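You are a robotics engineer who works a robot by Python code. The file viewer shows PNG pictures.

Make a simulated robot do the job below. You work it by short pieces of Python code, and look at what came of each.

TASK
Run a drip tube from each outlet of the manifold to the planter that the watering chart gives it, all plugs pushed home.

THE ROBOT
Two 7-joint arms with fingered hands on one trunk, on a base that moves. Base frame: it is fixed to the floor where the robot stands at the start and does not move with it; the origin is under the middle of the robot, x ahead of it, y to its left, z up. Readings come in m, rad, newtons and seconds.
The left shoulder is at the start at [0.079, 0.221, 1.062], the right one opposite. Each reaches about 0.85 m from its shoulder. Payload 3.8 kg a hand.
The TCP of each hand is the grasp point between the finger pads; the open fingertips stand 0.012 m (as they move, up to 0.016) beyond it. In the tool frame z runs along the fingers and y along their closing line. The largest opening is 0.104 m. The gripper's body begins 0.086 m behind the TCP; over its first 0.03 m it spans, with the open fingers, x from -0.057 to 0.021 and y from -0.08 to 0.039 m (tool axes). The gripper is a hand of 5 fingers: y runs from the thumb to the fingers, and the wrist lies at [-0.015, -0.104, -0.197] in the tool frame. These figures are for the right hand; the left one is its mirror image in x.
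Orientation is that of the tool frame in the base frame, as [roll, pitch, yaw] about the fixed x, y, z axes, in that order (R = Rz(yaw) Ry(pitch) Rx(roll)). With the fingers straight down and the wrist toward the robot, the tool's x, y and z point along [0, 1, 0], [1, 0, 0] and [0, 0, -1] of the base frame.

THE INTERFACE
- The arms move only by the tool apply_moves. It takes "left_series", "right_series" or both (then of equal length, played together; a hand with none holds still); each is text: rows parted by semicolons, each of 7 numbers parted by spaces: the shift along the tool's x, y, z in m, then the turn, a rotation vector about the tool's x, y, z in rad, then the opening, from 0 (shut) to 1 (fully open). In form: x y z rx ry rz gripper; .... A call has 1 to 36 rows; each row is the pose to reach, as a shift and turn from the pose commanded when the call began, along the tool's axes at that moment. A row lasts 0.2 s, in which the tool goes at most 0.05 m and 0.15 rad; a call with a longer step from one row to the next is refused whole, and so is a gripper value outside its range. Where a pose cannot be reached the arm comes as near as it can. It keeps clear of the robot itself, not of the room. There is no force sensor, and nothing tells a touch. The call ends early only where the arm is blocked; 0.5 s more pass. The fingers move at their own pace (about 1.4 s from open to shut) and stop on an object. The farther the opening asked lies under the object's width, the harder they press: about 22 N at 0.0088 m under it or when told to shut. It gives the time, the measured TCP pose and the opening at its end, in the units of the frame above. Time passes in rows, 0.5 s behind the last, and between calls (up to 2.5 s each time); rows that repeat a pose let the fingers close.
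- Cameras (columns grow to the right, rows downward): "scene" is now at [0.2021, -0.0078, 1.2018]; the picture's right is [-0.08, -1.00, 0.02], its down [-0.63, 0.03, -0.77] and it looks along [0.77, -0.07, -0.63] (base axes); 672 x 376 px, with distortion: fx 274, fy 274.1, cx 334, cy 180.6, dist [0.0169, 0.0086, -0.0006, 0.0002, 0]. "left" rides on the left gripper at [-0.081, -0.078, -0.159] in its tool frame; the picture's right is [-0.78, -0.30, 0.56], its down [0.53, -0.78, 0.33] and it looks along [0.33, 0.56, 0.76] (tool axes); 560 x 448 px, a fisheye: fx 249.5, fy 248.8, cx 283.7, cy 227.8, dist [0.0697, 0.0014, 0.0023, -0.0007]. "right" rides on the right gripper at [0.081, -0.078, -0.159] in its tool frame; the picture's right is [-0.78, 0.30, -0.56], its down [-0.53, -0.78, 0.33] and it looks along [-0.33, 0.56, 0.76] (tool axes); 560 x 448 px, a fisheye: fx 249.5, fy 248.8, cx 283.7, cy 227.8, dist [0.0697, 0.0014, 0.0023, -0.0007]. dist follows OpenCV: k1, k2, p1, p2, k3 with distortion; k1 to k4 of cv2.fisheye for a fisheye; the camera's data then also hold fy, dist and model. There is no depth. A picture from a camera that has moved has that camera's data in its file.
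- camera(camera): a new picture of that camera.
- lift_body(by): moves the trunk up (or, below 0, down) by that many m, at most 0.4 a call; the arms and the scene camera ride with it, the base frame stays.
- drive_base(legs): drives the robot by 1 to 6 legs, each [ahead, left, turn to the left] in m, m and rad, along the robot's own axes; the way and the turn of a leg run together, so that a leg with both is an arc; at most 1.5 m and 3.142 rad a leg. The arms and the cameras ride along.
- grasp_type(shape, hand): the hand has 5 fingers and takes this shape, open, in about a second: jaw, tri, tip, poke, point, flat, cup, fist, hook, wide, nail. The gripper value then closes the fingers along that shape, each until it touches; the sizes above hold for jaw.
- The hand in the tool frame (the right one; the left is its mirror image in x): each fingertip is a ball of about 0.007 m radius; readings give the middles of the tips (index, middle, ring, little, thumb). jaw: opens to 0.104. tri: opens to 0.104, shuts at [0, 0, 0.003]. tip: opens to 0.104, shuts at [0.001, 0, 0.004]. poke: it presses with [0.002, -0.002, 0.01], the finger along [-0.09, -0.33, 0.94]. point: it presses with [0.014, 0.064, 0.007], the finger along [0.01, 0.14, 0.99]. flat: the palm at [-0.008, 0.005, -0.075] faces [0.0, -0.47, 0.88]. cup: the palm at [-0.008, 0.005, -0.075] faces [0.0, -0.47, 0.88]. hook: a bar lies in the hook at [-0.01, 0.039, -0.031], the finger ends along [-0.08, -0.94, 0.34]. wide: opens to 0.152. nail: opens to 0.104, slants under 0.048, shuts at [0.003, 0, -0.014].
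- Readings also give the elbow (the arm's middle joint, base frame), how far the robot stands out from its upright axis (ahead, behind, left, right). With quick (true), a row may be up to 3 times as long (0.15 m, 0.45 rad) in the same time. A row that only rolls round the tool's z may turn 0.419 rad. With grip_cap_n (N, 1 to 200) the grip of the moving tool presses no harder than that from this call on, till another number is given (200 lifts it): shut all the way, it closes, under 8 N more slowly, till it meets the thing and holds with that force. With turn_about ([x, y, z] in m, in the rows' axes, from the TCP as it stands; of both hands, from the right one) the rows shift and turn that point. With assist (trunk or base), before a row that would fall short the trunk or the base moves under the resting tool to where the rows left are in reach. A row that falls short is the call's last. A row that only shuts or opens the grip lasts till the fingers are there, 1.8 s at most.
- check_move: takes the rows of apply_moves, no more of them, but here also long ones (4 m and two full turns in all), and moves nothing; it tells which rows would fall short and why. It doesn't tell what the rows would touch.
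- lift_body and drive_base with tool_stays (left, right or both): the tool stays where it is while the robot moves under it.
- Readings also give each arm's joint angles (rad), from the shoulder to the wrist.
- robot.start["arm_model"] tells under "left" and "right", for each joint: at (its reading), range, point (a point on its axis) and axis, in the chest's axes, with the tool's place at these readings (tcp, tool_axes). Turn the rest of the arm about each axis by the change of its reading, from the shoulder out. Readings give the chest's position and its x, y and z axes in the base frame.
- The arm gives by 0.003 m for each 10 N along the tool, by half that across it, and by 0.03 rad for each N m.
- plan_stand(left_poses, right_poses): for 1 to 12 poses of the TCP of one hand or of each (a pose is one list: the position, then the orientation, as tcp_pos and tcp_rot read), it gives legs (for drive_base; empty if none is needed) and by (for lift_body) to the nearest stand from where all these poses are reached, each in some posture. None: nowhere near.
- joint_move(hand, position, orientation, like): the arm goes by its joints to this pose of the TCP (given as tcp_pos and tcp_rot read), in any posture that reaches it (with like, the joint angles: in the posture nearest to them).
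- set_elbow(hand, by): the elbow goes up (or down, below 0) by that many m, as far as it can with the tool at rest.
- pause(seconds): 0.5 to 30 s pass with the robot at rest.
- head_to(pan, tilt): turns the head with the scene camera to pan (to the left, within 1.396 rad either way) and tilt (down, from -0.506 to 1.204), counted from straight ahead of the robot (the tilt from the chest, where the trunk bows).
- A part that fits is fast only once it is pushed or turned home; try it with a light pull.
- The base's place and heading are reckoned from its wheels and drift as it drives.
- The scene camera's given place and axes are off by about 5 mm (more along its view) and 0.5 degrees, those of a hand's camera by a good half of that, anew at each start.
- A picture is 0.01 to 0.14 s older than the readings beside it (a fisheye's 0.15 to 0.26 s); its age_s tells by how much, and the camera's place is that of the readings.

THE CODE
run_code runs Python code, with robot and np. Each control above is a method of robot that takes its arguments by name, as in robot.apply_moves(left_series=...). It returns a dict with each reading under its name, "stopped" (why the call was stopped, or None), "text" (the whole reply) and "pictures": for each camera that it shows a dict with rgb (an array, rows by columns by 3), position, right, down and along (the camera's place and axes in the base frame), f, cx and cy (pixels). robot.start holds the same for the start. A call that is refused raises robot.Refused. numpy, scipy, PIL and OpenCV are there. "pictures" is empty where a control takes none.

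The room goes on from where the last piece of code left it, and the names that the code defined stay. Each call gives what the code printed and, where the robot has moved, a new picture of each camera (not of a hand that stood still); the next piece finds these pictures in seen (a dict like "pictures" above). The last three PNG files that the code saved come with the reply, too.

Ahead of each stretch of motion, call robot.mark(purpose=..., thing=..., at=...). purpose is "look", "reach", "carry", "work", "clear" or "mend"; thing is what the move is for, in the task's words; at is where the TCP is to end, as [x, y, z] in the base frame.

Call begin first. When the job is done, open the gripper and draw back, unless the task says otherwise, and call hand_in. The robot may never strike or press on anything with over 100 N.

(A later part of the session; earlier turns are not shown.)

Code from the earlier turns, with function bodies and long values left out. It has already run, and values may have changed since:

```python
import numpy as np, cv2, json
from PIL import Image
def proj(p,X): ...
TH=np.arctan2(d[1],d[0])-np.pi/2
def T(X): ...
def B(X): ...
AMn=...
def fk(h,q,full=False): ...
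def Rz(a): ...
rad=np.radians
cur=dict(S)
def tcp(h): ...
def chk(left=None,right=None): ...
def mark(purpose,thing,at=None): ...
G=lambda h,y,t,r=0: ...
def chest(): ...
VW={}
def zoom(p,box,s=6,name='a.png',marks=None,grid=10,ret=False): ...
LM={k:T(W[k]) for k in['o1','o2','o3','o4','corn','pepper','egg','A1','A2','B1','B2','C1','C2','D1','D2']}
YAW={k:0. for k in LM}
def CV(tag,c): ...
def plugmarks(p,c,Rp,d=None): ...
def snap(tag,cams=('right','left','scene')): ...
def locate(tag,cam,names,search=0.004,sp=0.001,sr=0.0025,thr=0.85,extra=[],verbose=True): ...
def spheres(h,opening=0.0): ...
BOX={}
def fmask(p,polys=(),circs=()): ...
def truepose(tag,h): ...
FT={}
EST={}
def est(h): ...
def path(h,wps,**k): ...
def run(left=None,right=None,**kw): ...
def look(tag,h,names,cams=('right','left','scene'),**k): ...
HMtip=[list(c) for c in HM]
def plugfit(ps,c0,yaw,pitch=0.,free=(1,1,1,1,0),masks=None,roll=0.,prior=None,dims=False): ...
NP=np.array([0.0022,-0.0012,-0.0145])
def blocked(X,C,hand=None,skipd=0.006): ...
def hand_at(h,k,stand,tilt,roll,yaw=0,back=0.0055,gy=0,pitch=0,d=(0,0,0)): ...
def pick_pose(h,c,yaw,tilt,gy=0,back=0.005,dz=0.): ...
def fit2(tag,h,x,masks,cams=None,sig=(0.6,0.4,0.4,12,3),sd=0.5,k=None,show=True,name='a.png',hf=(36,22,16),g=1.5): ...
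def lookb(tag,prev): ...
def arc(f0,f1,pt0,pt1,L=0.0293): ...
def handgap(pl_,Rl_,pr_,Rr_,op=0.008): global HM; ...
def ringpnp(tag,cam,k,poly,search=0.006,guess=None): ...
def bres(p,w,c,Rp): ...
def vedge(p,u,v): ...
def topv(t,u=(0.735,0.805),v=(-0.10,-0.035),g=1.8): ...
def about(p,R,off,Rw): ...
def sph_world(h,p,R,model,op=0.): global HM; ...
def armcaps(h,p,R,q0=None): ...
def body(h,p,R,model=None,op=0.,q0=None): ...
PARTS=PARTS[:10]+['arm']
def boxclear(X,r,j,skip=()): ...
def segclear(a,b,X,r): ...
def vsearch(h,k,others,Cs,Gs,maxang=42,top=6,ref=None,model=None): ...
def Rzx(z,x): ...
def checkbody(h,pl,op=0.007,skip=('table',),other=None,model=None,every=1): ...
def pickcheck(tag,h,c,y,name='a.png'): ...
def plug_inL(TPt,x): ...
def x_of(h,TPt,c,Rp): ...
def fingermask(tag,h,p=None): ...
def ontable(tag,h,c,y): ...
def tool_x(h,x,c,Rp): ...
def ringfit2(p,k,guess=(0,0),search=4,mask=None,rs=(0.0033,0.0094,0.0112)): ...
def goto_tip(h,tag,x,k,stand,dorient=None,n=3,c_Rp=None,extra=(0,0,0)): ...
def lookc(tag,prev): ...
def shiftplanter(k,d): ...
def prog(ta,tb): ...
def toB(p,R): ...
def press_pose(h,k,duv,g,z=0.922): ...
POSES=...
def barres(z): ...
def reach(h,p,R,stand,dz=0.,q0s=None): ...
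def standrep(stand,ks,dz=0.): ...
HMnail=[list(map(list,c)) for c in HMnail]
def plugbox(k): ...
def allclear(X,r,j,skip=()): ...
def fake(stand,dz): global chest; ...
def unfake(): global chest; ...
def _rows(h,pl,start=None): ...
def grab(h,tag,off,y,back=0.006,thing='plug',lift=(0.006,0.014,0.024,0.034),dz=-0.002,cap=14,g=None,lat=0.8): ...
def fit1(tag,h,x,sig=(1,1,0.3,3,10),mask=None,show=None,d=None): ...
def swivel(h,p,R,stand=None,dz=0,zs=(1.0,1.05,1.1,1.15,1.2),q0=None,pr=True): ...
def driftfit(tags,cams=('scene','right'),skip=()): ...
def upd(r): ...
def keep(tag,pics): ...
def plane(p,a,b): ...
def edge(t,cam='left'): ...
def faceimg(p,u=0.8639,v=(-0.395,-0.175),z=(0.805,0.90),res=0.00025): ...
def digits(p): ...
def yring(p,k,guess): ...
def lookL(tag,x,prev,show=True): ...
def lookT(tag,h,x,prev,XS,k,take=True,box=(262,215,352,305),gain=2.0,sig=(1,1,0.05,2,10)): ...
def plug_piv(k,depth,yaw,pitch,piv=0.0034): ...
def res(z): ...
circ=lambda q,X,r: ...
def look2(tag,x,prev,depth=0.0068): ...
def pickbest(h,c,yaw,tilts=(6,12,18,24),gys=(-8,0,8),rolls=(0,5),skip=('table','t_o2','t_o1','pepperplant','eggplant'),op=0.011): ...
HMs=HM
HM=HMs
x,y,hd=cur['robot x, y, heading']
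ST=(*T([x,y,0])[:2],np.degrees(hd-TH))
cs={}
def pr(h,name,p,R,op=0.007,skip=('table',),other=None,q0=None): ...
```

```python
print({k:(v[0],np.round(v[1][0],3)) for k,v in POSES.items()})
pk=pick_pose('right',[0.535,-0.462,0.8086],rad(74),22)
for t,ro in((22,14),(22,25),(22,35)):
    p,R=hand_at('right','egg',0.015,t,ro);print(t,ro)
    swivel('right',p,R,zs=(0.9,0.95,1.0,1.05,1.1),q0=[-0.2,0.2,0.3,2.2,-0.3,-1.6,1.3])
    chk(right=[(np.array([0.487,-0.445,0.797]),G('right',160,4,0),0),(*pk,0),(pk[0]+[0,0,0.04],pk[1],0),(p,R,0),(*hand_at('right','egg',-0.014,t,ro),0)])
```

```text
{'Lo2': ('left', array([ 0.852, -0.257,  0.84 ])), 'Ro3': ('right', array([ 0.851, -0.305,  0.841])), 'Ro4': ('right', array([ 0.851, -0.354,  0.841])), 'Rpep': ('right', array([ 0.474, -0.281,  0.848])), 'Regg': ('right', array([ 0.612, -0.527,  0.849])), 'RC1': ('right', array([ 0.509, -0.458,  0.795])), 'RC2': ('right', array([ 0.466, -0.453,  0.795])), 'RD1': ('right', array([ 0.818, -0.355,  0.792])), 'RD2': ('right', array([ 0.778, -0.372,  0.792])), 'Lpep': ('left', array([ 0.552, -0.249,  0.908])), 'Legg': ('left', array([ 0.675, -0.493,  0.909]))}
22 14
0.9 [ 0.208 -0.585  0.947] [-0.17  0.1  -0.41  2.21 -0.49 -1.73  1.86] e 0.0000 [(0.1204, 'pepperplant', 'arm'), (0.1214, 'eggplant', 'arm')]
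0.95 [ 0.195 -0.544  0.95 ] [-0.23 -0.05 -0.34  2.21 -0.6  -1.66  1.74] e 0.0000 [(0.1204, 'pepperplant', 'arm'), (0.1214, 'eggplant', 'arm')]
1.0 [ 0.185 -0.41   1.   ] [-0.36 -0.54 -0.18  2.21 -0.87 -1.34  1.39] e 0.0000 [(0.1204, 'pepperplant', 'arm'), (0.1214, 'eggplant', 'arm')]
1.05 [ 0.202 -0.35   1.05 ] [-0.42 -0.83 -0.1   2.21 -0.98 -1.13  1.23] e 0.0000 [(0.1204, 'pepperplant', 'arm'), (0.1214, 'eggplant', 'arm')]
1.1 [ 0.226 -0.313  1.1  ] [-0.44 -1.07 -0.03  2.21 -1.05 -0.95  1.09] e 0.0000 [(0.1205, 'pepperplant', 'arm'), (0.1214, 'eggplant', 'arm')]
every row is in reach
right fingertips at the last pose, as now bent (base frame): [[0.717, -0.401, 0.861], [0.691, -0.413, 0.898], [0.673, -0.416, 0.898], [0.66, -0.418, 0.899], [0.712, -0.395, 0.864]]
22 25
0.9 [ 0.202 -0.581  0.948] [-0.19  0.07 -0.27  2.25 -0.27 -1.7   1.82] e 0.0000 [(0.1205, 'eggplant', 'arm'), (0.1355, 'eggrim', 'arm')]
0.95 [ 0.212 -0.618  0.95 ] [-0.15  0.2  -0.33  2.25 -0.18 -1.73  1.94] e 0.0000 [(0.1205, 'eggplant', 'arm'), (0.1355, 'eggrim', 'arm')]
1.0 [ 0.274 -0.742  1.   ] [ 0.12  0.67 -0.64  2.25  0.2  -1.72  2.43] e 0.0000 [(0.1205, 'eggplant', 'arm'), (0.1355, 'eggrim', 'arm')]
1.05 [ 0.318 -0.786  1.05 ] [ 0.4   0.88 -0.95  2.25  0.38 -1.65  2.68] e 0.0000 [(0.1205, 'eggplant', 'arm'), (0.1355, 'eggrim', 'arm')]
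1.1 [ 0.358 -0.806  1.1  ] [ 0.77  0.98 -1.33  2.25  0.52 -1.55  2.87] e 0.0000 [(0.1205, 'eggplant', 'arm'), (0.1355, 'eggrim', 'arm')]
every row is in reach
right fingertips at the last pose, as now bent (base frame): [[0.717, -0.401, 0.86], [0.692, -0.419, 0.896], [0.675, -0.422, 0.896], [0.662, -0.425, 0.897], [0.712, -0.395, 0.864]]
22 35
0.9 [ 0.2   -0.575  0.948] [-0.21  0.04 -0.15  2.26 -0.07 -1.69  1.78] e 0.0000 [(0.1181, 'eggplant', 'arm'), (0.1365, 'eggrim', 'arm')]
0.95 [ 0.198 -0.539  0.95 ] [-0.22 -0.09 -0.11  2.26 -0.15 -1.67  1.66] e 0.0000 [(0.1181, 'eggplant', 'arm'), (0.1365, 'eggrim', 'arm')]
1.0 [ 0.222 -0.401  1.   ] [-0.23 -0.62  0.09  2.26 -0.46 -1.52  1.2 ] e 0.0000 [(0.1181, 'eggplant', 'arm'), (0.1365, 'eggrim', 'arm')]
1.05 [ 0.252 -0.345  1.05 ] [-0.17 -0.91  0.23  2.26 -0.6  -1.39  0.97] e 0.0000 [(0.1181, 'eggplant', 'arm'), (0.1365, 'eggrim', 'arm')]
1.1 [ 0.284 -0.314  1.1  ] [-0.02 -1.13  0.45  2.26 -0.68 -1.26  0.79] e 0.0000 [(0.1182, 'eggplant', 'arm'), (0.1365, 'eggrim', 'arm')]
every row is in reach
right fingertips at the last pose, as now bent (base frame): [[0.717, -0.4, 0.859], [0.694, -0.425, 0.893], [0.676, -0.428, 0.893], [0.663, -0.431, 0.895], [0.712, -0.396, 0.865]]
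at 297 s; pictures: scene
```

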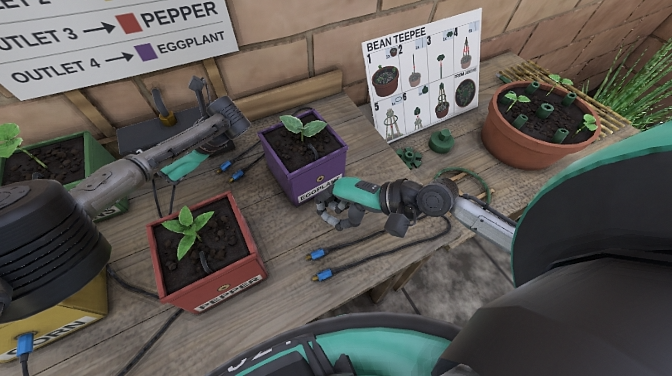

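```python
S=LM['egg']-Rz(YAW['egg'])[:,0]*0.006
csc=T(CV('n0','scene')['position']);print(csc)
RB={}
for ro in(14,25,35):
    RB[ro]=[body('right',*hand_at('right','egg',s,22,ro),None,0.007,[-0.17,0.1,-0.3,2.2,-0.3,-1.7,1.8]) for s in(0.014,-0.012)]
    p,R=hand_at('right','egg',0.014,22,ro);print(ro,'scene vis',segclear(S,csc,RB[ro][0][0],RB[ro][0][1]),'cam',np.round(p+R@[0.081,-0.078,-0.159],3))
pc,Rc=chest();sh=Rc@fk('left',np.array(cur['left_joint angles']),True)[2][1]+pc;print(sh)
out=[]
for ro in(25,35):
  for duv in((0.014,0.054),(0.04,0.054),(0.07,0.054),(0.1,0.054)):
    for yw in range(-150,31,15):
        for t in(0,15,30,45):
            for r_ in(-30,-15,0,15,30):
                p,R=press_pose('left','egg',duv,(yw,t,r_),z=0.926)
                X,r,j=sph_world('left',p,R,HMnail,0.0)
                m=~np.isin(j,(0,1));bc=boxclear(X[m],r[m],j[m],skip=('eggplant',));b2=boxclear(X,r,j,skip=('egg','eggrim'))
                if bc[0]<0.006 or b2[0]<-0.012: continue
                low=(X[:,2]-r)[(j<2)&(np.linalg.norm(X-p,axis=1)>0.042)].min()
                gap=min((np.linalg.norm(X[:,None]-o[0][None],axis=2)-r[:,None]-o[1]).min() for o in RB[ro])
                if gap<0.02: continue
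                C=p+R@[-0.081,-0.078,-0.159];d=(S-C);dist=np.linalg.norm(d);d/=dist
                ang=np.degrees(np.arccos(d@(R@[0.33,0.56,0.76])));vis=min(segclear(S,C,RB[ro][0][0],RB[ro][0][1]),blocked(S,C)[0]+0.003,segclear(S,C,X[j!=9],r[j!=9]))
                sw=np.linalg.norm(p+R@[-0.015*-1,-0.104,-0.197]-sh)
                if sw>0.595: continue
                out.append((ro,duv,(yw,t,r_),round(gap,3),round(vis,3),int(ang),round(dist,2),np.round(C,2).tolist(),round(sw,2),b2[:2]))
print(len(out))
for o in sorted([o for o in out if o[4]>0.002 and o[5]<60],key=lambda o:o[6])[:25]: print(o)
print()
for o in sorted(out,key=lambda o:-o[3])[:10]: print(o)
```

```text
[ 0.3291 -0.39    1.3537]
14 scene vis -0.03202853314765719 cam [ 0.61  -0.497  1.039]
25 scene vis -0.004457173661964582 cam [ 0.613 -0.531  1.043]
35 scene vis 0.011990893251284954 cam [ 0.616 -0.562  1.04 ]
[ 0.2811 -0.1302  1.2374]
29
(35, (0.1, 0.054), (-120, 0, 30), np.float64(0.026), np.float64(0.013), 46, np.float64(0.17), [0.57, -0.47, 1.01], np.float64(0.43), (-0.0061, 'eggplant'))
(35, (0.07, 0.054), (-120, 0, 30), np.float64(0.021), np.float64(0.014), 37, np.float64(0.19), [0.54, -0.47, 1.01], np.float64(0.42), (-0.0112, 'eggplant'))
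(35, (0.1, 0.054), (-120, 0, 0), np.float64(0.024), np.float64(0.008), 40, np.float64(0.21), [0.63, -0.5, 1.07], np.float64(0.48), (-0.0095, 'eggplant'))
(35, (0.1, 0.054), (-105, 15, 15), np.float64(0.031), np.float64(0.011), 44, np.float64(0.21), [0.61, -0.47, 1.06], np.float64(0.44), (0.0057, 'eggplant'))
(25, (0.1, 0.054), (-120, 15, 15), np.float64(0.035), np.float64(0.01), 40, np.float64(0.22), [0.61, -0.44, 1.06], np.float64(0.45), (0.0013, 'eggplant'))
(35, (0.07, 0.054), (-120, 15, 15), np.float64(0.045), np.float64(0.012), 32, np.float64(0.22), [0.58, -0.45, 1.06], np.float64(0.43), (-0.011, 'eggplant'))
(35, (0.07, 0.054), (-90, 15, 0), np.float64(0.021), np.float64(0.008), 35, np.float64(0.22), [0.63, -0.51, 1.09], np.float64(0.44), (0.0061, 'eggplant'))
(35, (0.1, 0.054), (-120, 15, 15), np.float64(0.06), np.float64(0.01), 40, np.float64(0.22), [0.61, -0.44, 1.06], np.float64(0.45), (0.0013, 'eggplant'))
(25, (0.1, 0.054), (-135, 15, 15), np.float64(0.068), np.float64(0.006), 36, np.float64(0.23), [0.62, -0.41, 1.06], np.float64(0.47), (-0.0041, 'eggplant'))
(35, (0.1, 0.054), (-135, 15, 15), np.float64(0.094), np.float64(0.006), 36, np.float64(0.23), [0.62, -0.41, 1.06], np.float64(0.47), (-0.0041, 'eggplant'))
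(25, (0.1, 0.054), (-150, 15, 30), np.float64(0.099), np.float64(0.004), 34, np.float64(0.24), [0.63, -0.36, 1.03], np.float64(0.5), (-0.0081, 'eggplant'))
(35, (0.014, 0.054), (-60, 15, -15), np.float64(0.02), np.float64(0.005), 22, np.float64(0.24), [0.64, -0.52, 1.1], np.float64(0.44), (0.0099, 'eggplant'))
(35, (0.1, 0.054), (-150, 15, 30), np.float64(0.107), np.float64(0.004), 34, np.float64(0.24), [0.63, -0.36, 1.03], np.float64(0.5), (-0.0081, 'eggplant'))
(25, (0.014, 0.054), (-150, 15, 15), np.float64(0.042), np.float64(0.013), 13, np.float64(0.25), [0.56, -0.39, 1.06], np.float64(0.43), (-0.0109, 'eggplant'))
(35, (0.014, 0.054), (-150, 15, 15), np.float64(0.042), np.float64(0.013), 13, np.float64(0.25), [0.56, -0.39, 1.06], np.float64(0.43), (-0.0109, 'eggplant'))

(35, (0.1, 0.054), (-150, 15, 15), np.float64(0.109), np.float64(0.0), 31, np.float64(0.25), [0.64, -0.39, 1.06], np.float64(0.5), (-0.0088, 'eggplant'))
(35, (0.1, 0.054), (-150, 15, 30), np.float64(0.107), np.float64(0.004), 34, np.float64(0.24), [0.63, -0.36, 1.03], np.float64(0.5), (-0.0081, 'eggplant'))
(25, (0.1, 0.054), (-150, 15, 15), np.float64(0.1), np.float64(0.0), 31, np.float64(0.25), [0.64, -0.39, 1.06], np.float64(0.5), (-0.0088, 'eggplant'))
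(25, (0.1, 0.054), (-150, 15, 30), np.float64(0.099), np.float64(0.004), 34, np.float64(0.24), [0.63, -0.36, 1.03], np.float64(0.5), (-0.0081, 'eggplant'))
(35, (0.1, 0.054), (-135, 15, 15), np.float64(0.094), np.float64(0.006), 36, np.float64(0.23), [0.62, -0.41, 1.06], np.float64(0.47), (-0.0041, 'eggplant'))
(25, (0.1, 0.054), (-135, 15, 15), np.float64(0.068), np.float64(0.006), 36, np.float64(0.23), [0.62, -0.41, 1.06], np.float64(0.47), (-0.0041, 'eggplant'))
(35, (0.1, 0.054), (-120, 15, 15), np.float64(0.06), np.float64(0.01), 40, np.float64(0.22), [0.61, -0.44, 1.06], np.float64(0.45), (0.0013, 'eggplant'))
(35, (0.1, 0.054), (-60, 15, -15), np.float64(0.059), np.float64(-0.013), 38, np.float64(0.26), [0.72, -0.52, 1.1], np.float64(0.5), (-0.0054, 'eggplant'))
(35, (0.1, 0.054), (-60, 0, -15), np.float64(0.051), np.float64(-0.019), 39, np.float64(0.25), [0.74, -0.55, 1.09], np.float64(0.54), (-0.0074, 'eggplant'))
(35, (0.04, 0.054), (-30, 0, -30), np.float64(0.049), np.float64(-0.022), 23, np.float64(0.25), [0.75, -0.51, 1.09], np.float64(0.51), (-0.0085, 'eggplant'))
at 297 s; pictures: none, as the robot has not moved
```

```python
out=[]
RB[30]=[body('right',*hand_at('right','egg',s,22,30),None,0.007,[-0.17,0.1,-0.3,2.2,-0.3,-1.7,1.8]) for s in(0.014,-0.012)]
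for ro in(30,35):
  for duv in((0.05,0.057),(0.07,0.057),(0.085,0.057)):
    for yw in range(-135,-74,10):
        for t in(10,16,22,28,34):
            for r_ in(0,8,16,24):
                p,R=press_pose('left','egg',duv,(yw,t,r_),z=0.926)
                X,r,j=sph_world('left',p,R,HMnail,0.0)
                m=~np.isin(j,(0,1));bc=boxclear(X[m],r[m],j[m],skip=('eggplant',));b2=boxclear(X,r,j,skip=('egg','eggrim'))
                if bc[0]<-0.002 or b2[0]<-0.006: continue
                gap=min((np.linalg.norm(X[:,None]-o[0][None],axis=2)-r[:,None]-o[1]).min() for o in RB[ro])
                if gap<0.03: continue
                C=p+R@[-0.081,-0.078,-0.159];d=(S-C);dist=np.linalg.norm(d);d/=dist
                ang=np.degrees(np.arccos(d@(R@[0.33,0.56,0.76])));vis=min(segclear(S,C,RB[ro][0][0],RB[ro][0][1]),blocked(S,C)[0]+0.003,segclear(S,C,X[j!=9],r[j!=9]))
                out.append((ro,duv,(yw,t,r_),float(round(gap,3)),float(round(vis,3)),int(ang),float(round(dist,2)),np.round(C,2).tolist(),int(np.degrees(np.arcsin(d@Rz(YAW['egg'])[:,0]))),b2[:2],bc))
for o in sorted([o for o in out if o[4]>0.005],key=lambda o:-o[8]+o[6]*100)[:25]: print(o)
Image.fromarray(zoom(CV('n0','scene'),(240,90,370,220),7,ret=True,marks=[proj(CV('n0','scene'),B(LM['egg']+Rz(YAW['egg'])@[a,0.057,0.064])) for a in(0.05,0.07,0.085)])).save('a.png')
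```

```text
(35, (0.05, 0.057), (-115, 16, 24), 0.039, 0.013, 30, 0.22, [0.55, -0.44, 1.04], 21, (-0.0044, 'eggplant'), (0.0012, 'pepperplant', 'wrist'))
(35, (0.05, 0.057), (-105, 22, 24), 0.031, 0.013, 32, 0.22, [0.55, -0.45, 1.04], 21, (-0.0007, 'pepperplant'), (-0.0007, 'pepperplant', 'wrist'))
(35, (0.07, 0.057), (-115, 16, 24), 0.042, 0.013, 35, 0.21, [0.57, -0.44, 1.04], 16, (-0.0027, 'eggplant'), (0.0, 'pepperplant', 'wrist'))
(35, (0.07, 0.057), (-105, 22, 24), 0.034, 0.013, 37, 0.21, [0.57, -0.45, 1.04], 16, (-0.0017, 'pepperplant'), (-0.0017, 'pepperplant', 'wrist'))
(30, (0.05, 0.057), (-115, 22, 16), 0.035, 0.012, 28, 0.23, [0.57, -0.44, 1.06], 14, (-0.0048, 'eggplant'), (0.0063, 'pepperplant', 'wrist'))
(30, (0.05, 0.057), (-105, 28, 16), 0.031, 0.012, 29, 0.23, [0.57, -0.44, 1.06], 14, (0.0002, 'eggplant'), (0.0012, 'pepperplant', 'wrist'))
(30, (0.085, 0.057), (-115, 16, 24), 0.031, 0.012, 39, 0.21, [0.58, -0.44, 1.04], 12, (-0.0013, 'eggplant'), (-0.0008, 'pepperplant', 'wrist'))
(35, (0.05, 0.057), (-115, 22, 16), 0.051, 0.012, 28, 0.23, [0.57, -0.44, 1.06], 14, (-0.0048, 'eggplant'), (0.0063, 'pepperplant', 'wrist'))
(35, (0.05, 0.057), (-105, 28, 16), 0.047, 0.012, 29, 0.23, [0.57, -0.44, 1.06], 14, (0.0002, 'eggplant'), (0.0012, 'pepperplant', 'wrist'))
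(35, (0.085, 0.057), (-115, 16, 24), 0.047, 0.012, 39, 0.21, [0.58, -0.44, 1.04], 12, (-0.0013, 'eggplant'), (-0.0008, 'pepperplant', 'wrist'))
(35, (0.07, 0.057), (-115, 16, 16), 0.039, 0.012, 34, 0.22, [0.58, -0.45, 1.06], 11, (-0.0047, 'eggplant'), (0.0095, 'eggrim', 'middle'))
(35, (0.07, 0.057), (-105, 22, 16), 0.035, 0.012, 35, 0.22, [0.58, -0.45, 1.06], 11, (0.0017, 'eggplant'), (0.0082, 'eggrim', 'middle'))
(35, (0.07, 0.057), (-95, 28, 16), 0.032, 0.012, 37, 0.22, [0.58, -0.46, 1.06], 10, (0.007, 'eggplant'), (0.0072, 'eggrim', 'middle'))
(35, (0.05, 0.057), (-105, 22, 8), 0.033, 0.012, 28, 0.23, [0.58, -0.46, 1.08], 10, (-0.0003, 'eggplant'), (0.0073, 'eggrim', 'middle'))
(35, (0.05, 0.057), (-95, 28, 8), 0.033, 0.012, 30, 0.23, [0.58, -0.46, 1.08], 10, (0.0052, 'eggplant'), (0.0059, 'eggrim', 'middle'))
(35, (0.05, 0.057), (-85, 34, 8), 0.032, 0.012, 31, 0.23, [0.58, -0.46, 1.08], 10, (0.0068, 'eggplant'), (0.0061, 'eggrim', 'middle'))
(30, (0.07, 0.057), (-115, 22, 16), 0.043, 0.012, 33, 0.23, [0.59, -0.43, 1.06], 9, (-0.0031, 'eggplant'), (0.0059, 'pepperplant', 'wrist'))
(30, (0.07, 0.057), (-105, 28, 16), 0.039, 0.012, 34, 0.23, [0.59, -0.44, 1.06], 9, (0.0001, 'pepperplant'), (0.0001, 'pepperplant', 'wrist'))
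(35, (0.07, 0.057), (-115, 22, 16), 0.058, 0.012, 33, 0.23, [0.59, -0.43, 1.06], 9, (-0.0031, 'eggplant'), (0.0059, 'pepperplant', 'wrist'))
(35, (0.07, 0.057), (-105, 28, 16), 0.054, 0.012, 34, 0.23, [0.59, -0.44, 1.06], 9, (0.0001, 'pepperplant'), (0.0001, 'pepperplant', 'wrist'))
(35, (0.085, 0.057), (-85, 34, 16), 0.035, 0.012, 42, 0.21, [0.6, -0.46, 1.06], 7, (0.01, 'eggplant'), (0.0064, 'eggrim', 'middle'))
(30, (0.05, 0.057), (-105, 28, 8), 0.037, 0.012, 28, 0.24, [0.59, -0.44, 1.08], 9, (-0.0001, 'eggplant'), (0.005, 'eggrim', 'middle'))
(30, (0.05, 0.057), (-95, 34, 8), 0.035, 0.012, 29, 0.24, [0.59, -0.44, 1.08], 9, (0.0054, 'eggplant'), (0.004, 'eggrim', 'middle'))
(30, (0.085, 0.057), (-115, 16, 16), 0.032, 0.012, 37, 0.22, [0.6, -0.45, 1.06], 7, (-0.0022, 'eggplant'), (0.0095, 'eggrim', 'middle'))
(35, (0.05, 0.057), (-105, 28, 8), 0.051, 0.012, 28, 0.24, [0.59, -0.44, 1.08], 9, (-0.0001, 'eggplant'), (0.005, 'eggrim', 'middle'))
at 297 s; pictures: a.png
```

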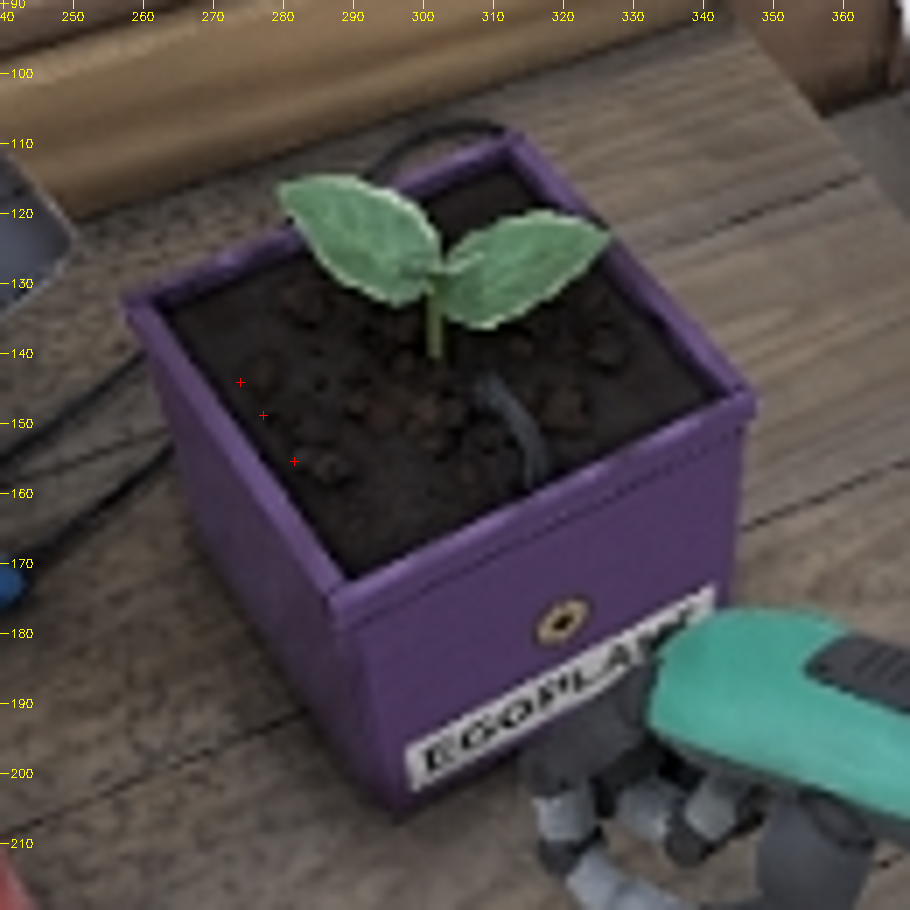

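```python
Lp=press_pose('left','egg',(0.05,0.054),(-112,22,12),z=0.932)
p0,R0=est('left');print(np.round(p0,4),np.round(tcp('left')[0],4))
Lw=(Lp[0]+[0.035,0.03,0.085],Lp[1])
up=p0-R0[:,2]*0.05
plL=path('left',[(up,R0,0.2),(up+[-0.03,-0.015,0.075],G('left',-8,23,12),0.2),(np.array([0.755,-0.35,1.01]),G('left',-60,23,12),0.1),(Lw[0],Lw[1],0)],vmax=0.035,wmax=0.125)
print(len(plL));checkbody('left',plL,op=0.009,every=1,skip=('table','t_o2'))
# right: gap
for k in('C1','C2'):
    c,y=cs[k];BOX['b'+k]=(c,np.array([0.013,0.0066,0.0066]),y);BOX['n'+k]=(c+Rz(y)[:,0]*0.019,np.array([0.006,0.003,0.003]),y);BOX['c'+k]=(c-Rz(y)[:,0]*0.04,np.array([0.027,0.004,0.004]),y)
cm=(cs['C1'][0]+cs['C2'][0])/2;Rc_=Rz(cs['C1'][1])
for yw in(150,155,160,165):
  for l in(0.01,0.02,0.03):
    best=None
    for s in np.arange(-0.015,0.016,0.001):
        R=G('right',yw,4,0);P=cm+Rc_@[l,s,0];P[2]=0.8115;p=P-R@NP;b=boxclear(*sph_world('right',p,R,HMnail,0),skip=('table',))
        if best is None or b[0]>best[0][0]: best=(b,s)
    print(yw,l,best)
```

```text
[ 0.8259 -0.2548  0.8419] [ 0.8308 -0.2509  0.8407]
21
1 [ 0.823 -0.257  0.85 ] [ 1.18 -0.01 -1.58  0.76  0.53 -1.85  2.74] e0.000 (0.0115, 'p_o2', 'thumb') 
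2 [ 0.813 -0.263  0.874] [ 1.21  0.05 -1.57  0.92  0.55 -1.94  2.76] e0.000 (0.028, 'eggplant', 'arm') 
3 [ 0.801 -0.27   0.904] [ 1.28  0.13 -1.62  1.13  0.62 -2.01  2.78] e0.001 (0.039, 'eggplant', 'arm') 
4 [ 0.79  -0.277  0.933] [ 1.41  0.2  -1.73  1.34  0.75 -2.01  2.82] e0.001 (0.0608, 'eggplant', 'arm') 
5 [ 0.78  -0.284  0.956] [ 1.46  0.26 -1.75  1.5   0.75 -2.01  2.78] e0.000 (0.0685, 'pepperplant', 'palm') 
6 [ 0.775 -0.292  0.968] [ 1.5   0.3  -1.76  1.61  0.73 -1.98  2.73] e0.000 (0.0666, 'pepperplant', 'palm') 
7 [ 0.772 -0.301  0.975] [ 1.53  0.34 -1.78  1.69  0.7  -1.93  2.68] e0.000 (0.0652, 'pepperplant', 'wrist') 
8 [ 0.769 -0.31   0.982] [ 1.56  0.37 -1.8   1.77  0.67 -1.87  2.62] e0.000 (0.0649, 'pepperplant', 'wrist') 
9 [ 0.766 -0.319  0.988] [ 1.59  0.41 -1.81  1.84  0.65 -1.8   2.56] e0.000 (0.0662, 'pepperplant', 'wrist') 
10 [ 0.763 -0.328  0.994] [ 1.61  0.45 -1.82  1.9   0.62 -1.73  2.5 ] e0.000 (0.069, 'pepperplant', 'wrist') 
11 [ 0.76  -0.337  1.   ] [ 1.64  0.49 -1.83  1.95  0.59 -1.65  2.43] e0.000 (0.0729, 'pepperplant', 'wrist') 
12 [ 0.756 -0.346  1.006] [ 1.66  0.52 -1.84  2.    0.57 -1.56  2.36] e0.000 (0.0769, 'pepperplant', 'wrist') 
13 [ 0.753 -0.357  1.009] [ 1.68  0.55 -1.85  2.03  0.55 -1.46  2.29] e0.000 (0.0789, 'pepperplant', 'wrist') 
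14 [ 0.748 -0.369  1.009] [ 1.69  0.58 -1.86  2.05  0.53 -1.36  2.23] e0.000 (0.0787, 'pepperplant', 'wrist') 
15 [ 0.744 -0.382  1.008] [ 1.69  0.59 -1.87  2.06  0.52 -1.26  2.16] e0.000 (0.0783, 'pepperplant', 'wrist') 
16 [ 0.739 -0.395  1.007] [ 1.7   0.61 -1.88  2.05  0.51 -1.14  2.08] e0.000 (0.0783, 'pepperplant', 'wrist') 
17 [ 0.735 -0.407  1.006] [ 1.71  0.62 -1.89  2.04  0.52 -1.03  2.  ] e0.000 (0.0735, 'eggplant', 'thumb') 
18 [ 0.731 -0.42   1.005] [ 1.72  0.62 -1.9   2.02  0.54 -0.91  1.91] e0.000 (0.0595, 'eggplant', 'index') 
19 [ 0.726 -0.433  1.004] [ 1.73  0.61 -1.92  1.99  0.57 -0.78  1.82] e0.000 (0.0448, 'eggplant', 'index') 
20 [ 0.723 -0.443  1.004] [ 1.75  0.6  -1.94  1.96  0.62 -0.69  1.74] e0.000 (0.0331, 'eggplant', 'index') 
21 [ 0.721 -0.446  1.003] [ 1.75  0.59 -1.95  1.95  0.64 -0.65  1.71] e0.000 (0.0292, 'eggplant', 'index') 
150 0.01 ((0.0014, 'nC1', 'index'), np.float64(-0.00399999999999999))
150 0.02 ((0.003, 'nC1', 'index'), np.float64(-0.007999999999999993))
150 0.03 ((0.004, 'bC1', 'thumb'), np.float64(-0.008999999999999994))
155 0.01 ((0.0038, 'bC2', 'thumb'), np.float64(-0.002999999999999989))
155 0.02 ((0.0042, 'bC2', 'thumb'), np.float64(-0.0059999999999999915))
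155 0.03 ((0.0047, 'bC1', 'thumb'), np.float64(-0.006999999999999992))
160 0.01 ((0.0057, 'bC2', 'thumb'), np.float64(-0.002999999999999989))
160 0.02 ((0.0051, 'bC2', 'thumb'), np.float64(-0.00399999999999999))
160 0.03 ((0.0054, 'bC1', 'thumb'), np.float64(-0.0049999999999999906))
165 0.01 ((0.0064, 'bC1', 'thumb'), np.float64(-0.001999999999999988))
165 0.02 ((0.0059, 'bC2', 'thumb'), np.float64(-0.001999999999999988))
165 0.03 ((0.0059, 'bC2', 'thumb'), np.float64(-0.001999999999999988))
at 297 s; pictures: none, as the robot has not moved
```

```python
p0,R0=est('left');up=p0-R0[:,2]*0.05
plL=path('left',[(up,G('left',7,27,12),0.2),(up+[-0.025,-0.015,0.07],G('left',-10,30,12),0.2),(np.array([0.755,-0.35,1.01]),G('left',-60,26,12),0.1),(Lw[0],Lw[1],0)],vmax=0.035,wmax=0.125)
plL=[(p,R,0.2 if i<4 else g) for i,(p,R,g) in enumerate(plL)]
Rg=G('right',162,4,0);Pg=cm+Rc_@[0.008,-0.0025,0];Pg[2]=0.8115;pg=Pg-Rg@NP
EST['right']=truepose('n0','right')
plR=path('right',[((est('right')[0]+pg+[0,0,0.028])/2+[0,0,0.008],G('right',135,16,-7),0),(pg+[0,0,0.028],Rg,0)],n=len(plL))
checkbody('right',plR,op=0,every=4,skip=())
L_=[(p0,R0,0.2)]+plL;R_=[(*est('right'),0)]+plR
chk(left=L_,right=R_)
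```

```text
1 [ 0.543 -0.494  0.857] [-0.52  0.68 -0.05  2.25  1.12 -0.67 -0.15] e0.000 (0.0414, 'cC1', 'thumb') 
5 [ 0.532 -0.484  0.853] [-0.43  0.76 -0.13  2.26  1.12 -0.77 -0.21] e0.000 (0.0398, 'cC1', 'thumb') 
9 [ 0.52  -0.474  0.849] [-0.31  0.81 -0.24  2.27  1.09 -0.89 -0.28] e0.000 (0.0384, 'cC1', 'thumb') 
13 [ 0.509 -0.463  0.841] [-0.2   0.82 -0.36  2.26  1.06 -0.98 -0.38] e0.000 (0.0313, 'bC1', 'thumb') 
17 [ 0.497 -0.453  0.83 ] [-0.1   0.81 -0.49  2.25  1.01 -1.07 -0.5 ] e0.000 (0.0223, 'bC1', 'index') 
20 [ 0.492 -0.448  0.825] [-0.05  0.8  -0.55  2.25  0.97 -1.11 -0.56] e0.000 (0.0199, 'bC1', 'index') 
every row is in reach
left fingertips at the last pose, as now bent (base frame): [[0.798, -0.293, 1.016], [0.789, -0.264, 1.049], [0.79, -0.245, 1.049], [0.792, -0.233, 1.049], [0.782, -0.288, 1.014]]
right fingertips at the last pose, as now bent (base frame): [[0.567, -0.339, 0.839], [0.582, -0.346, 0.883], [0.599, -0.35, 0.888], [0.611, -0.353, 0.894], [0.569, -0.347, 0.841]]
at 299 s; pictures: scene
```

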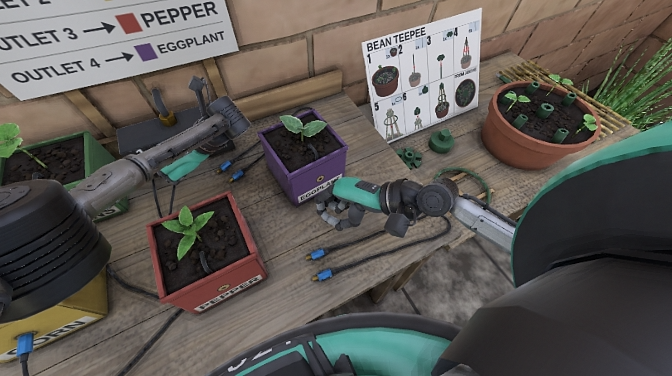

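```python
mark('clear','plug in outlet 2',Lw[0])
run(left=L_[:5],right=None,grip_cap_n=14) if False else None
r=run(left=L_,right=R_,grip_cap_n=14)
tt=look('n1','right',['C1','C2','pepper','egg','o3','o4'])
print(np.round(tt[[0,4]],4),Pg)
for h in('left','right'): print(h,np.round(T(cur[h+'_elbow']),3),np.round(cur[h+'_joint angles'],2))
```

```text
left t=305.7 p=[ 0.7223 -0.445   1.0005] gap=0.0000 q=[1.653, 0.614, -1.848, 1.937, 0.651, -0.689, 1.611] err=[ 0.8307  0.8895 -2.793 ] rerr=[0.0034 0.0043 0.0014]
  tips [-0.0052, 0.0034, -0.0136] [-0.0026, -0.0049, -0.0151]
right t=305.7 p=[ 0.4927 -0.4492  0.8247] gap=0.0000 q=[-0.044, 0.806, -0.559, 2.241, 0.977, -1.103, -0.564] err=[ 1.1702 -1.4585 -0.1819] rerr=[ 0.0007 -0.0063  0.0009]
  tips [0.0048, 0.003, -0.0137] [0.0025, -0.0046, -0.0155]
n1 right  C2(0.0,-1.1) pepper(-1.3,0.5|0.95) o3(-1.1,-0.4|0.99) o4(-1.1,-0.3|0.99)
 ex [-0.0291 -1.4198  1.4007  1.8714  0.0353 -0.7612] res [0.3 0.3 0.  0.2]
n1 left 
n1 scene  C1(3.3,-2.8) C2(-0.1,0.2) pepper(0.3,0.3|0.86) egg(0.2,0.1|0.90) o3(0.0,0.1|0.95) o4(0.1,0.1|0.97)
 ex [ 0.4319  0.2404 -0.2978  1.008   0.028  -1.0981] res [3.  0.4 0.1 0.1 0.  0. ]
true-aim [ 0.6453 -2.669   0.2934] [ 0.0027 -0.0062  0.0023]
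[[ 0.4894 -0.4464  0.8392]
 [ 0.4893 -0.4544  0.8408]] [ 0.49   -0.4485  0.8115]
left [ 0.544 -0.001  1.238] [ 1.65  0.61 -1.85  1.94  0.65 -0.69  1.61]
right [ 0.235 -0.772  1.025] [-0.04  0.81 -0.56  2.24  0.98 -1.1  -0.56]
at 307 s; pictures: scene, right, left
```

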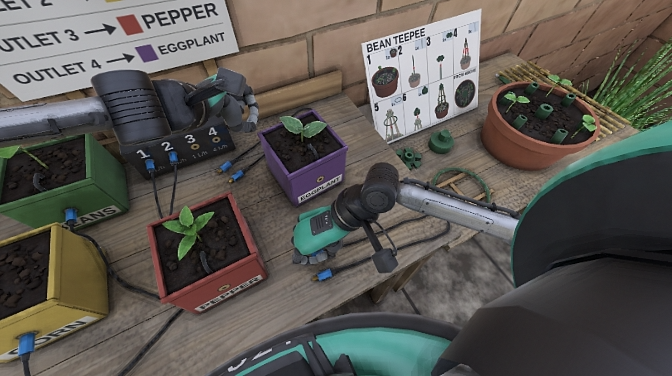

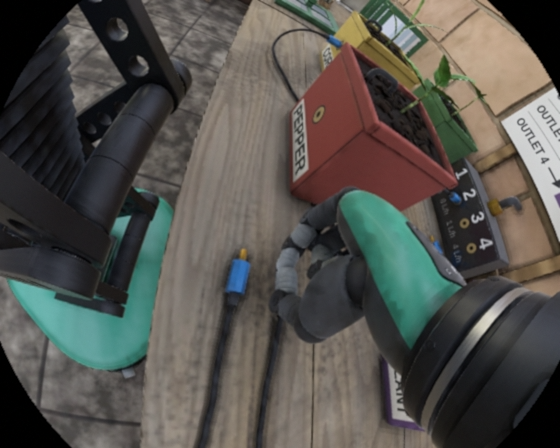

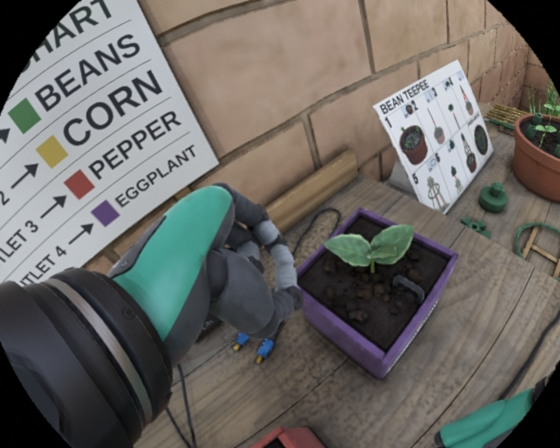

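```python
side=-Rc_[:,1];c1=cs['C1'][0]+side*0.027;y1=rad(76)
hv=pick_pose('right',c1,y1,22,back=0.006,dz=0.026)
p0,R0=est('right')
a=path('right',[(pg,Rg,0)],vmax=0.016)
b=path('right',[(pg+side*0.033,Rg,0)],start=(pg,Rg),n=4)
c=path('right',[(pg+side*0.029+[0,0,0.03],Rg,0),(hv[0]+[0,0,0.003],G('right',120,13,0),0.12),(hv[0],hv[1],0.24)],start=(pg+side*0.033,Rg),vmax=0.018,wmax=0.135,smooth=0.015)
print(len(a),len(b),len(c))
BOXs=dict(BOX)
for k in('bC1','nC1','cC1'): BOX[k]=(BOX[k][0]+side*0.027,)+BOX[k][1:]
checkbody('right',c,op=0.006,skip=('table',),every=2)
mark('work','drip tube plug, nudged clear of its neighbour',hv[0])
run(right=a+b+c)
tt=look('n2','right',['pepper','egg','o3','o4'],cams=('right','scene'))
for k,c_,y_ in(('C1',c1,y1),('C2',cs['C2'][0],cs['C2'][1])):
    for cam in('right','scene'):
        print(k,cam,proj(CV('n2',cam),B(c_)))
```

```text
3 4 16
1 [ 0.524 -0.452  0.801] [ 0.04  0.74 -0.59  2.08  1.01 -1.1  -0.65] e0.000 (0.0015, 'nC1', 'index') 
3 [ 0.521 -0.452  0.826] [ 0.03  0.76 -0.55  2.16  1.01 -1.13 -0.56] e0.000 (0.0205, 'bC1', 'thumb') 
5 [ 0.526 -0.456  0.826] [-0.06  0.75 -0.48  2.19  0.91 -1.06 -0.35] e0.000 (0.0188, 'bC1', 'index') 
7 [ 0.531 -0.461  0.825] [-0.16  0.71 -0.42  2.23  0.78 -1.02 -0.12] e0.000 (0.0162, 'bC1', 'index') 
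9 [ 0.535 -0.465  0.823] [-0.26  0.64 -0.35  2.26  0.61 -1.01  0.11] e0.000 (0.0165, 'bC1', 'thumb') 
11 [ 0.535 -0.465  0.822] [-0.38  0.53 -0.3   2.3   0.41 -0.98  0.31] e0.000 (0.0161, 'bC1', 'thumb') 
13 [ 0.535 -0.465  0.822] [-0.49  0.38 -0.27  2.33  0.19 -0.96  0.48] e0.000 (0.016, 'bC1', 'thumb') 
15 [ 0.535 -0.465  0.821] [-0.57  0.22 -0.27  2.34 -0.01 -0.95  0.62] e0.000 (0.0157, 'bC1', 'thumb') 
16 [ 0.535 -0.465  0.821] [-0.58  0.2  -0.27  2.34 -0.04 -0.94  0.64] e0.000 (0.0156, 'bC1', 'thumb') 
right t=312.1 p=[ 0.5369 -0.4635  0.821 ] gap=0.0246 q=[-0.578, 0.213, -0.286, 2.354, -0.065, -0.955, 0.672] err=[1.4976 1.4703 0.4464] rerr=[-0.0032 -0.0007 -0.0016]
  tips [0.0036, 0.0199, -0.0135] [0.0033, -0.0203, -0.0151]
n2 right  egg(-0.1,0.3|0.98) o3(-0.5,-0.5|0.99) o4(-0.5,-0.5|0.99)
 ex [ 1.1084  0.0549 -0.2823 -1.9206  1.0246 -0.4451] res [0.1 0.  0.1]
n2 scene  egg(0.2,0.1|0.90) o3(0.1,0.1|0.95) o4(0.0,0.1|0.95)
 ex [ 0.2216  0.1392 -0.1087  0.2052 -0.2577 -0.1659] res [0.1 0.  0. ]
true-aim [ 0.7516  1.4439 -0.7998] [-0.0053 -0.0008 -0.0036]
C1 right [273.555  280.1293]
C1 scene [313.4021 241.2411]
C2 right [254.6731 367.6279]
C2 scene [324.781  273.6019]
at 312 s; pictures: scene, right
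```

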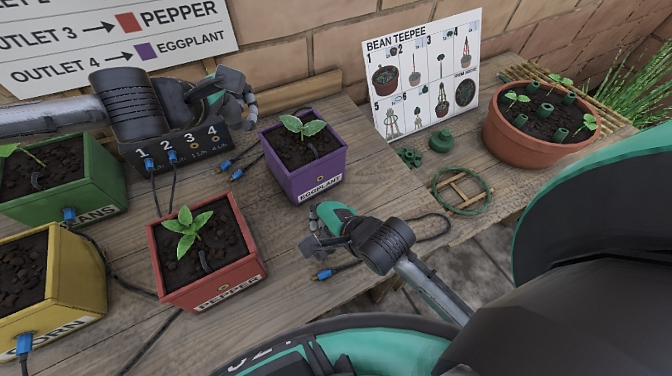

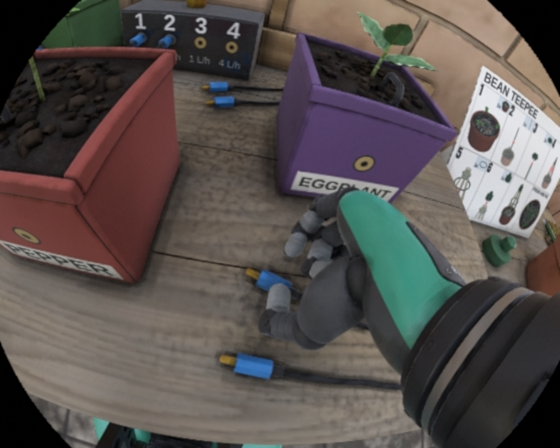

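```python
for k in list(BOX):
    if k[1:] in('C1','C2'): BOX.pop(k)
p=CV('n2','right');TPt=truepose('n2','right');tt=TPt[0]+FT['n2']['right']@TPt[1].T;uv=proj(p,B(tt[[0,4]]));mk=fmask(p,circs=[(*uv[0],12),(*(uv[1]+[0,1]),12),(305,300,14)])
f=plugfit([p],c1,rad(68),free=(1,1,0,1,0),masks=[mk]);print(np.round(f[0],4),np.degrees(f[1]),f[-1])
f=plugfit([p],f[0],f[1],free=(1,1,0,1,0),masks=[mk]);print(np.round(f[0],4),np.degrees(f[1]),f[-1])
c1,y1=f[:2]
f2=plugfit([p],cs['C2'][0],cs['C2'][1],free=(1,1,0,1,0));print(np.round(f2[0],4),np.degrees(f2[1]),f2[-1])
zoom(dict(p,rgb=np.clip(p['rgb']*1.3,0,255).astype(np.uint8)),(210,230,330,390),6,marks=plugmarks(p,c1,Rz(y1))+plugmarks(p,f2[0],Rz(f2[1]))+list(uv))
```

```text
[ 0.5322 -0.4619  0.8088] 70.96091723814861 0.662261225595287
[ 0.5322 -0.4619  0.8088] 71.05692427340722 0.692359623546444
[ 0.4662 -0.452   0.8086] 82.82106233852362 0.6300896382229413
at 312 s; pictures: a.png
```

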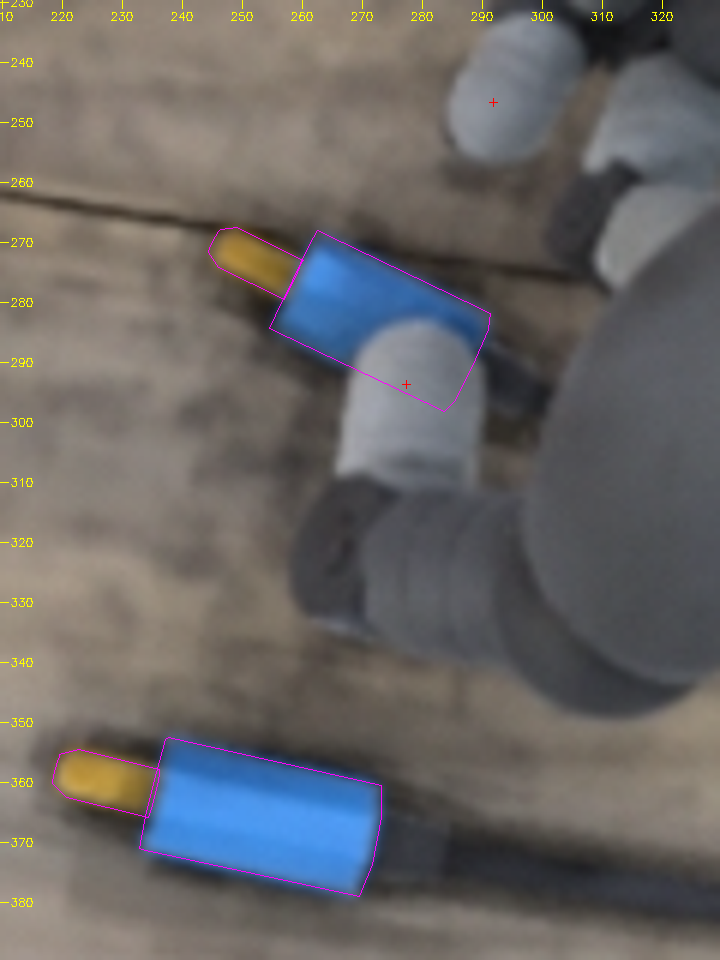

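```python
LM['C2']=f2[0]
pk=pick_pose('right',c1,y1,22,back=0.006,dz=0.002)
mark('reach','drip tube plug for the eggplant planter',pk[0])
run(right=path('right',[(pk[0]+[0,0,0.012],pk[1],0.23),(pk[0],pk[1],0.22)],n=4,smooth=0.005))
c1,y1,off=pickcheck('n3','right',c1,y1)
```

```text
right t=313.2 p=[ 0.532  -0.4639  0.7962] gap=0.0235 q=[-0.602, 0.195, -0.307, 2.288, -0.171, -0.885, 0.789] err=[-0.4612  0.81   -0.3536] rerr=[-0.0027  0.0044  0.0027]
  tips [0.0026, 0.0193, -0.0125] [0.0033, -0.0203, -0.0151]
plug moved [-2.653  0.247  0.   ] yaw 71.80804950907809 pinch-plug (along,left,up) [-3.8 -2.6  1.3] tips z [0.8087 0.8115]
at 313 s; pictures: scene, right, a.png
```

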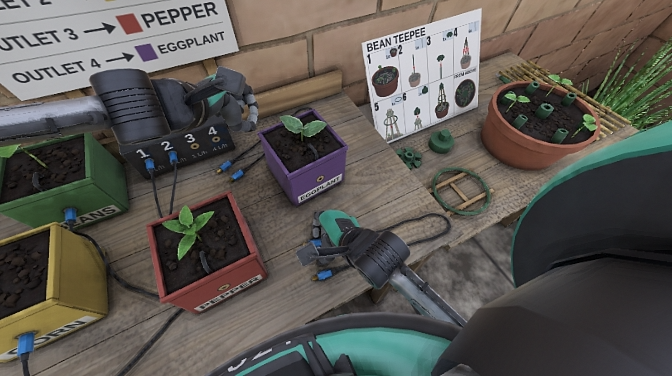

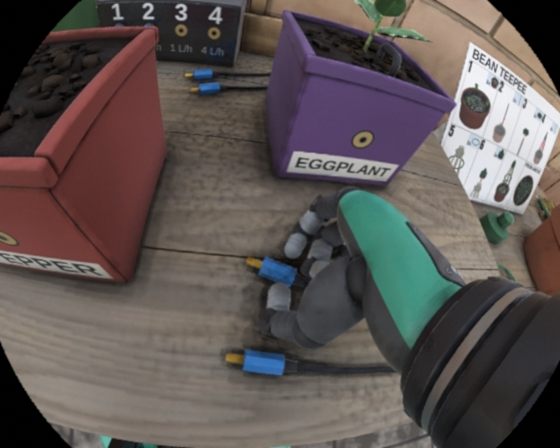

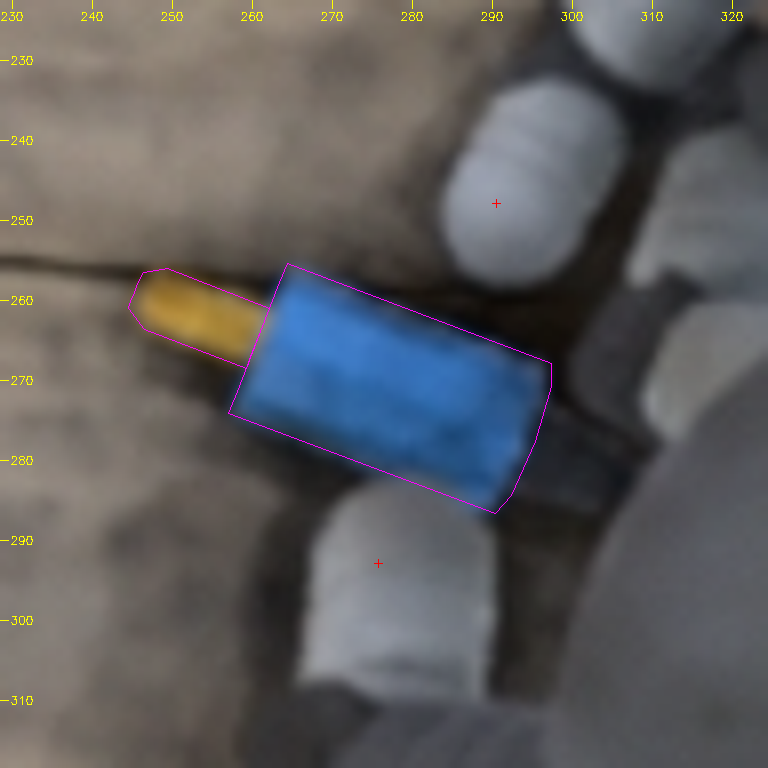

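```python
grab('right','n4',off,y1,back=0.006,thing='drip tube plug for the eggplant planter',dz=-0.0015)
for t in('n4g','n4l'): locate(t,'right',['egg','o3','o4','C2'])
xg=ontable('n4g','right',c1,y1);print('on table',np.round(xg,1))
xC,cst=fit1('n4l','right',xg,show='a.png');print('lifted',np.round(xC,1),cst)
```

```text
right t=314.7 p=[ 0.5281 -0.4663  0.7952] gap=0.0089 q=[-0.614, 0.201, -0.304, 2.292, -0.169, -0.873, 0.789] err=[-1.7196 -0.1317  0.1464] rerr=[-0.0027  0.0044  0.0027]
  tips [0.003, 0.0102, -0.0145] [0.0028, -0.0141, -0.0159]
right t=316.0 p=[ 0.5299 -0.4672  0.8281] gap=0.0061 q=[-0.602, 0.215, -0.311, 2.391, -0.161, -0.981, 0.787] err=[ 0.0522 -0.9806 -0.9536] rerr=[-0.0027  0.0044  0.0017]
  tips [0.0034, 0.0091, -0.0127] [0.0029, -0.0142, -0.0155]
n4g right  egg(-0.1,2.2|0.99) o3(-0.6,0.8|0.99) o4(-0.5,0.8|0.99) C2(0.2,3.7)
 ex [ 2.05    0.7151  0.5577 -1.2068 -0.9446 -0.9671] res [0.2 0.1 0.1 0.2]
n4l right  egg(-0.0,-1.2|0.98) o3(-0.9,-1.0|0.98) o4(-0.8,-1.0|0.99) C2(0.1,0.8)
 ex [ 0.7016 -0.0592 -1.4889 -0.1636  0.7822 -2.6804] res [0.1 0.1 0.  0.2]
on table [  6.3  -0.6   1.2 -21.9  -3.9]
lifted [  6.7  -1.6   1.4 -20.   -3.9] 51.19205193608796
at 316 s; pictures: scene, right, a.png
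```

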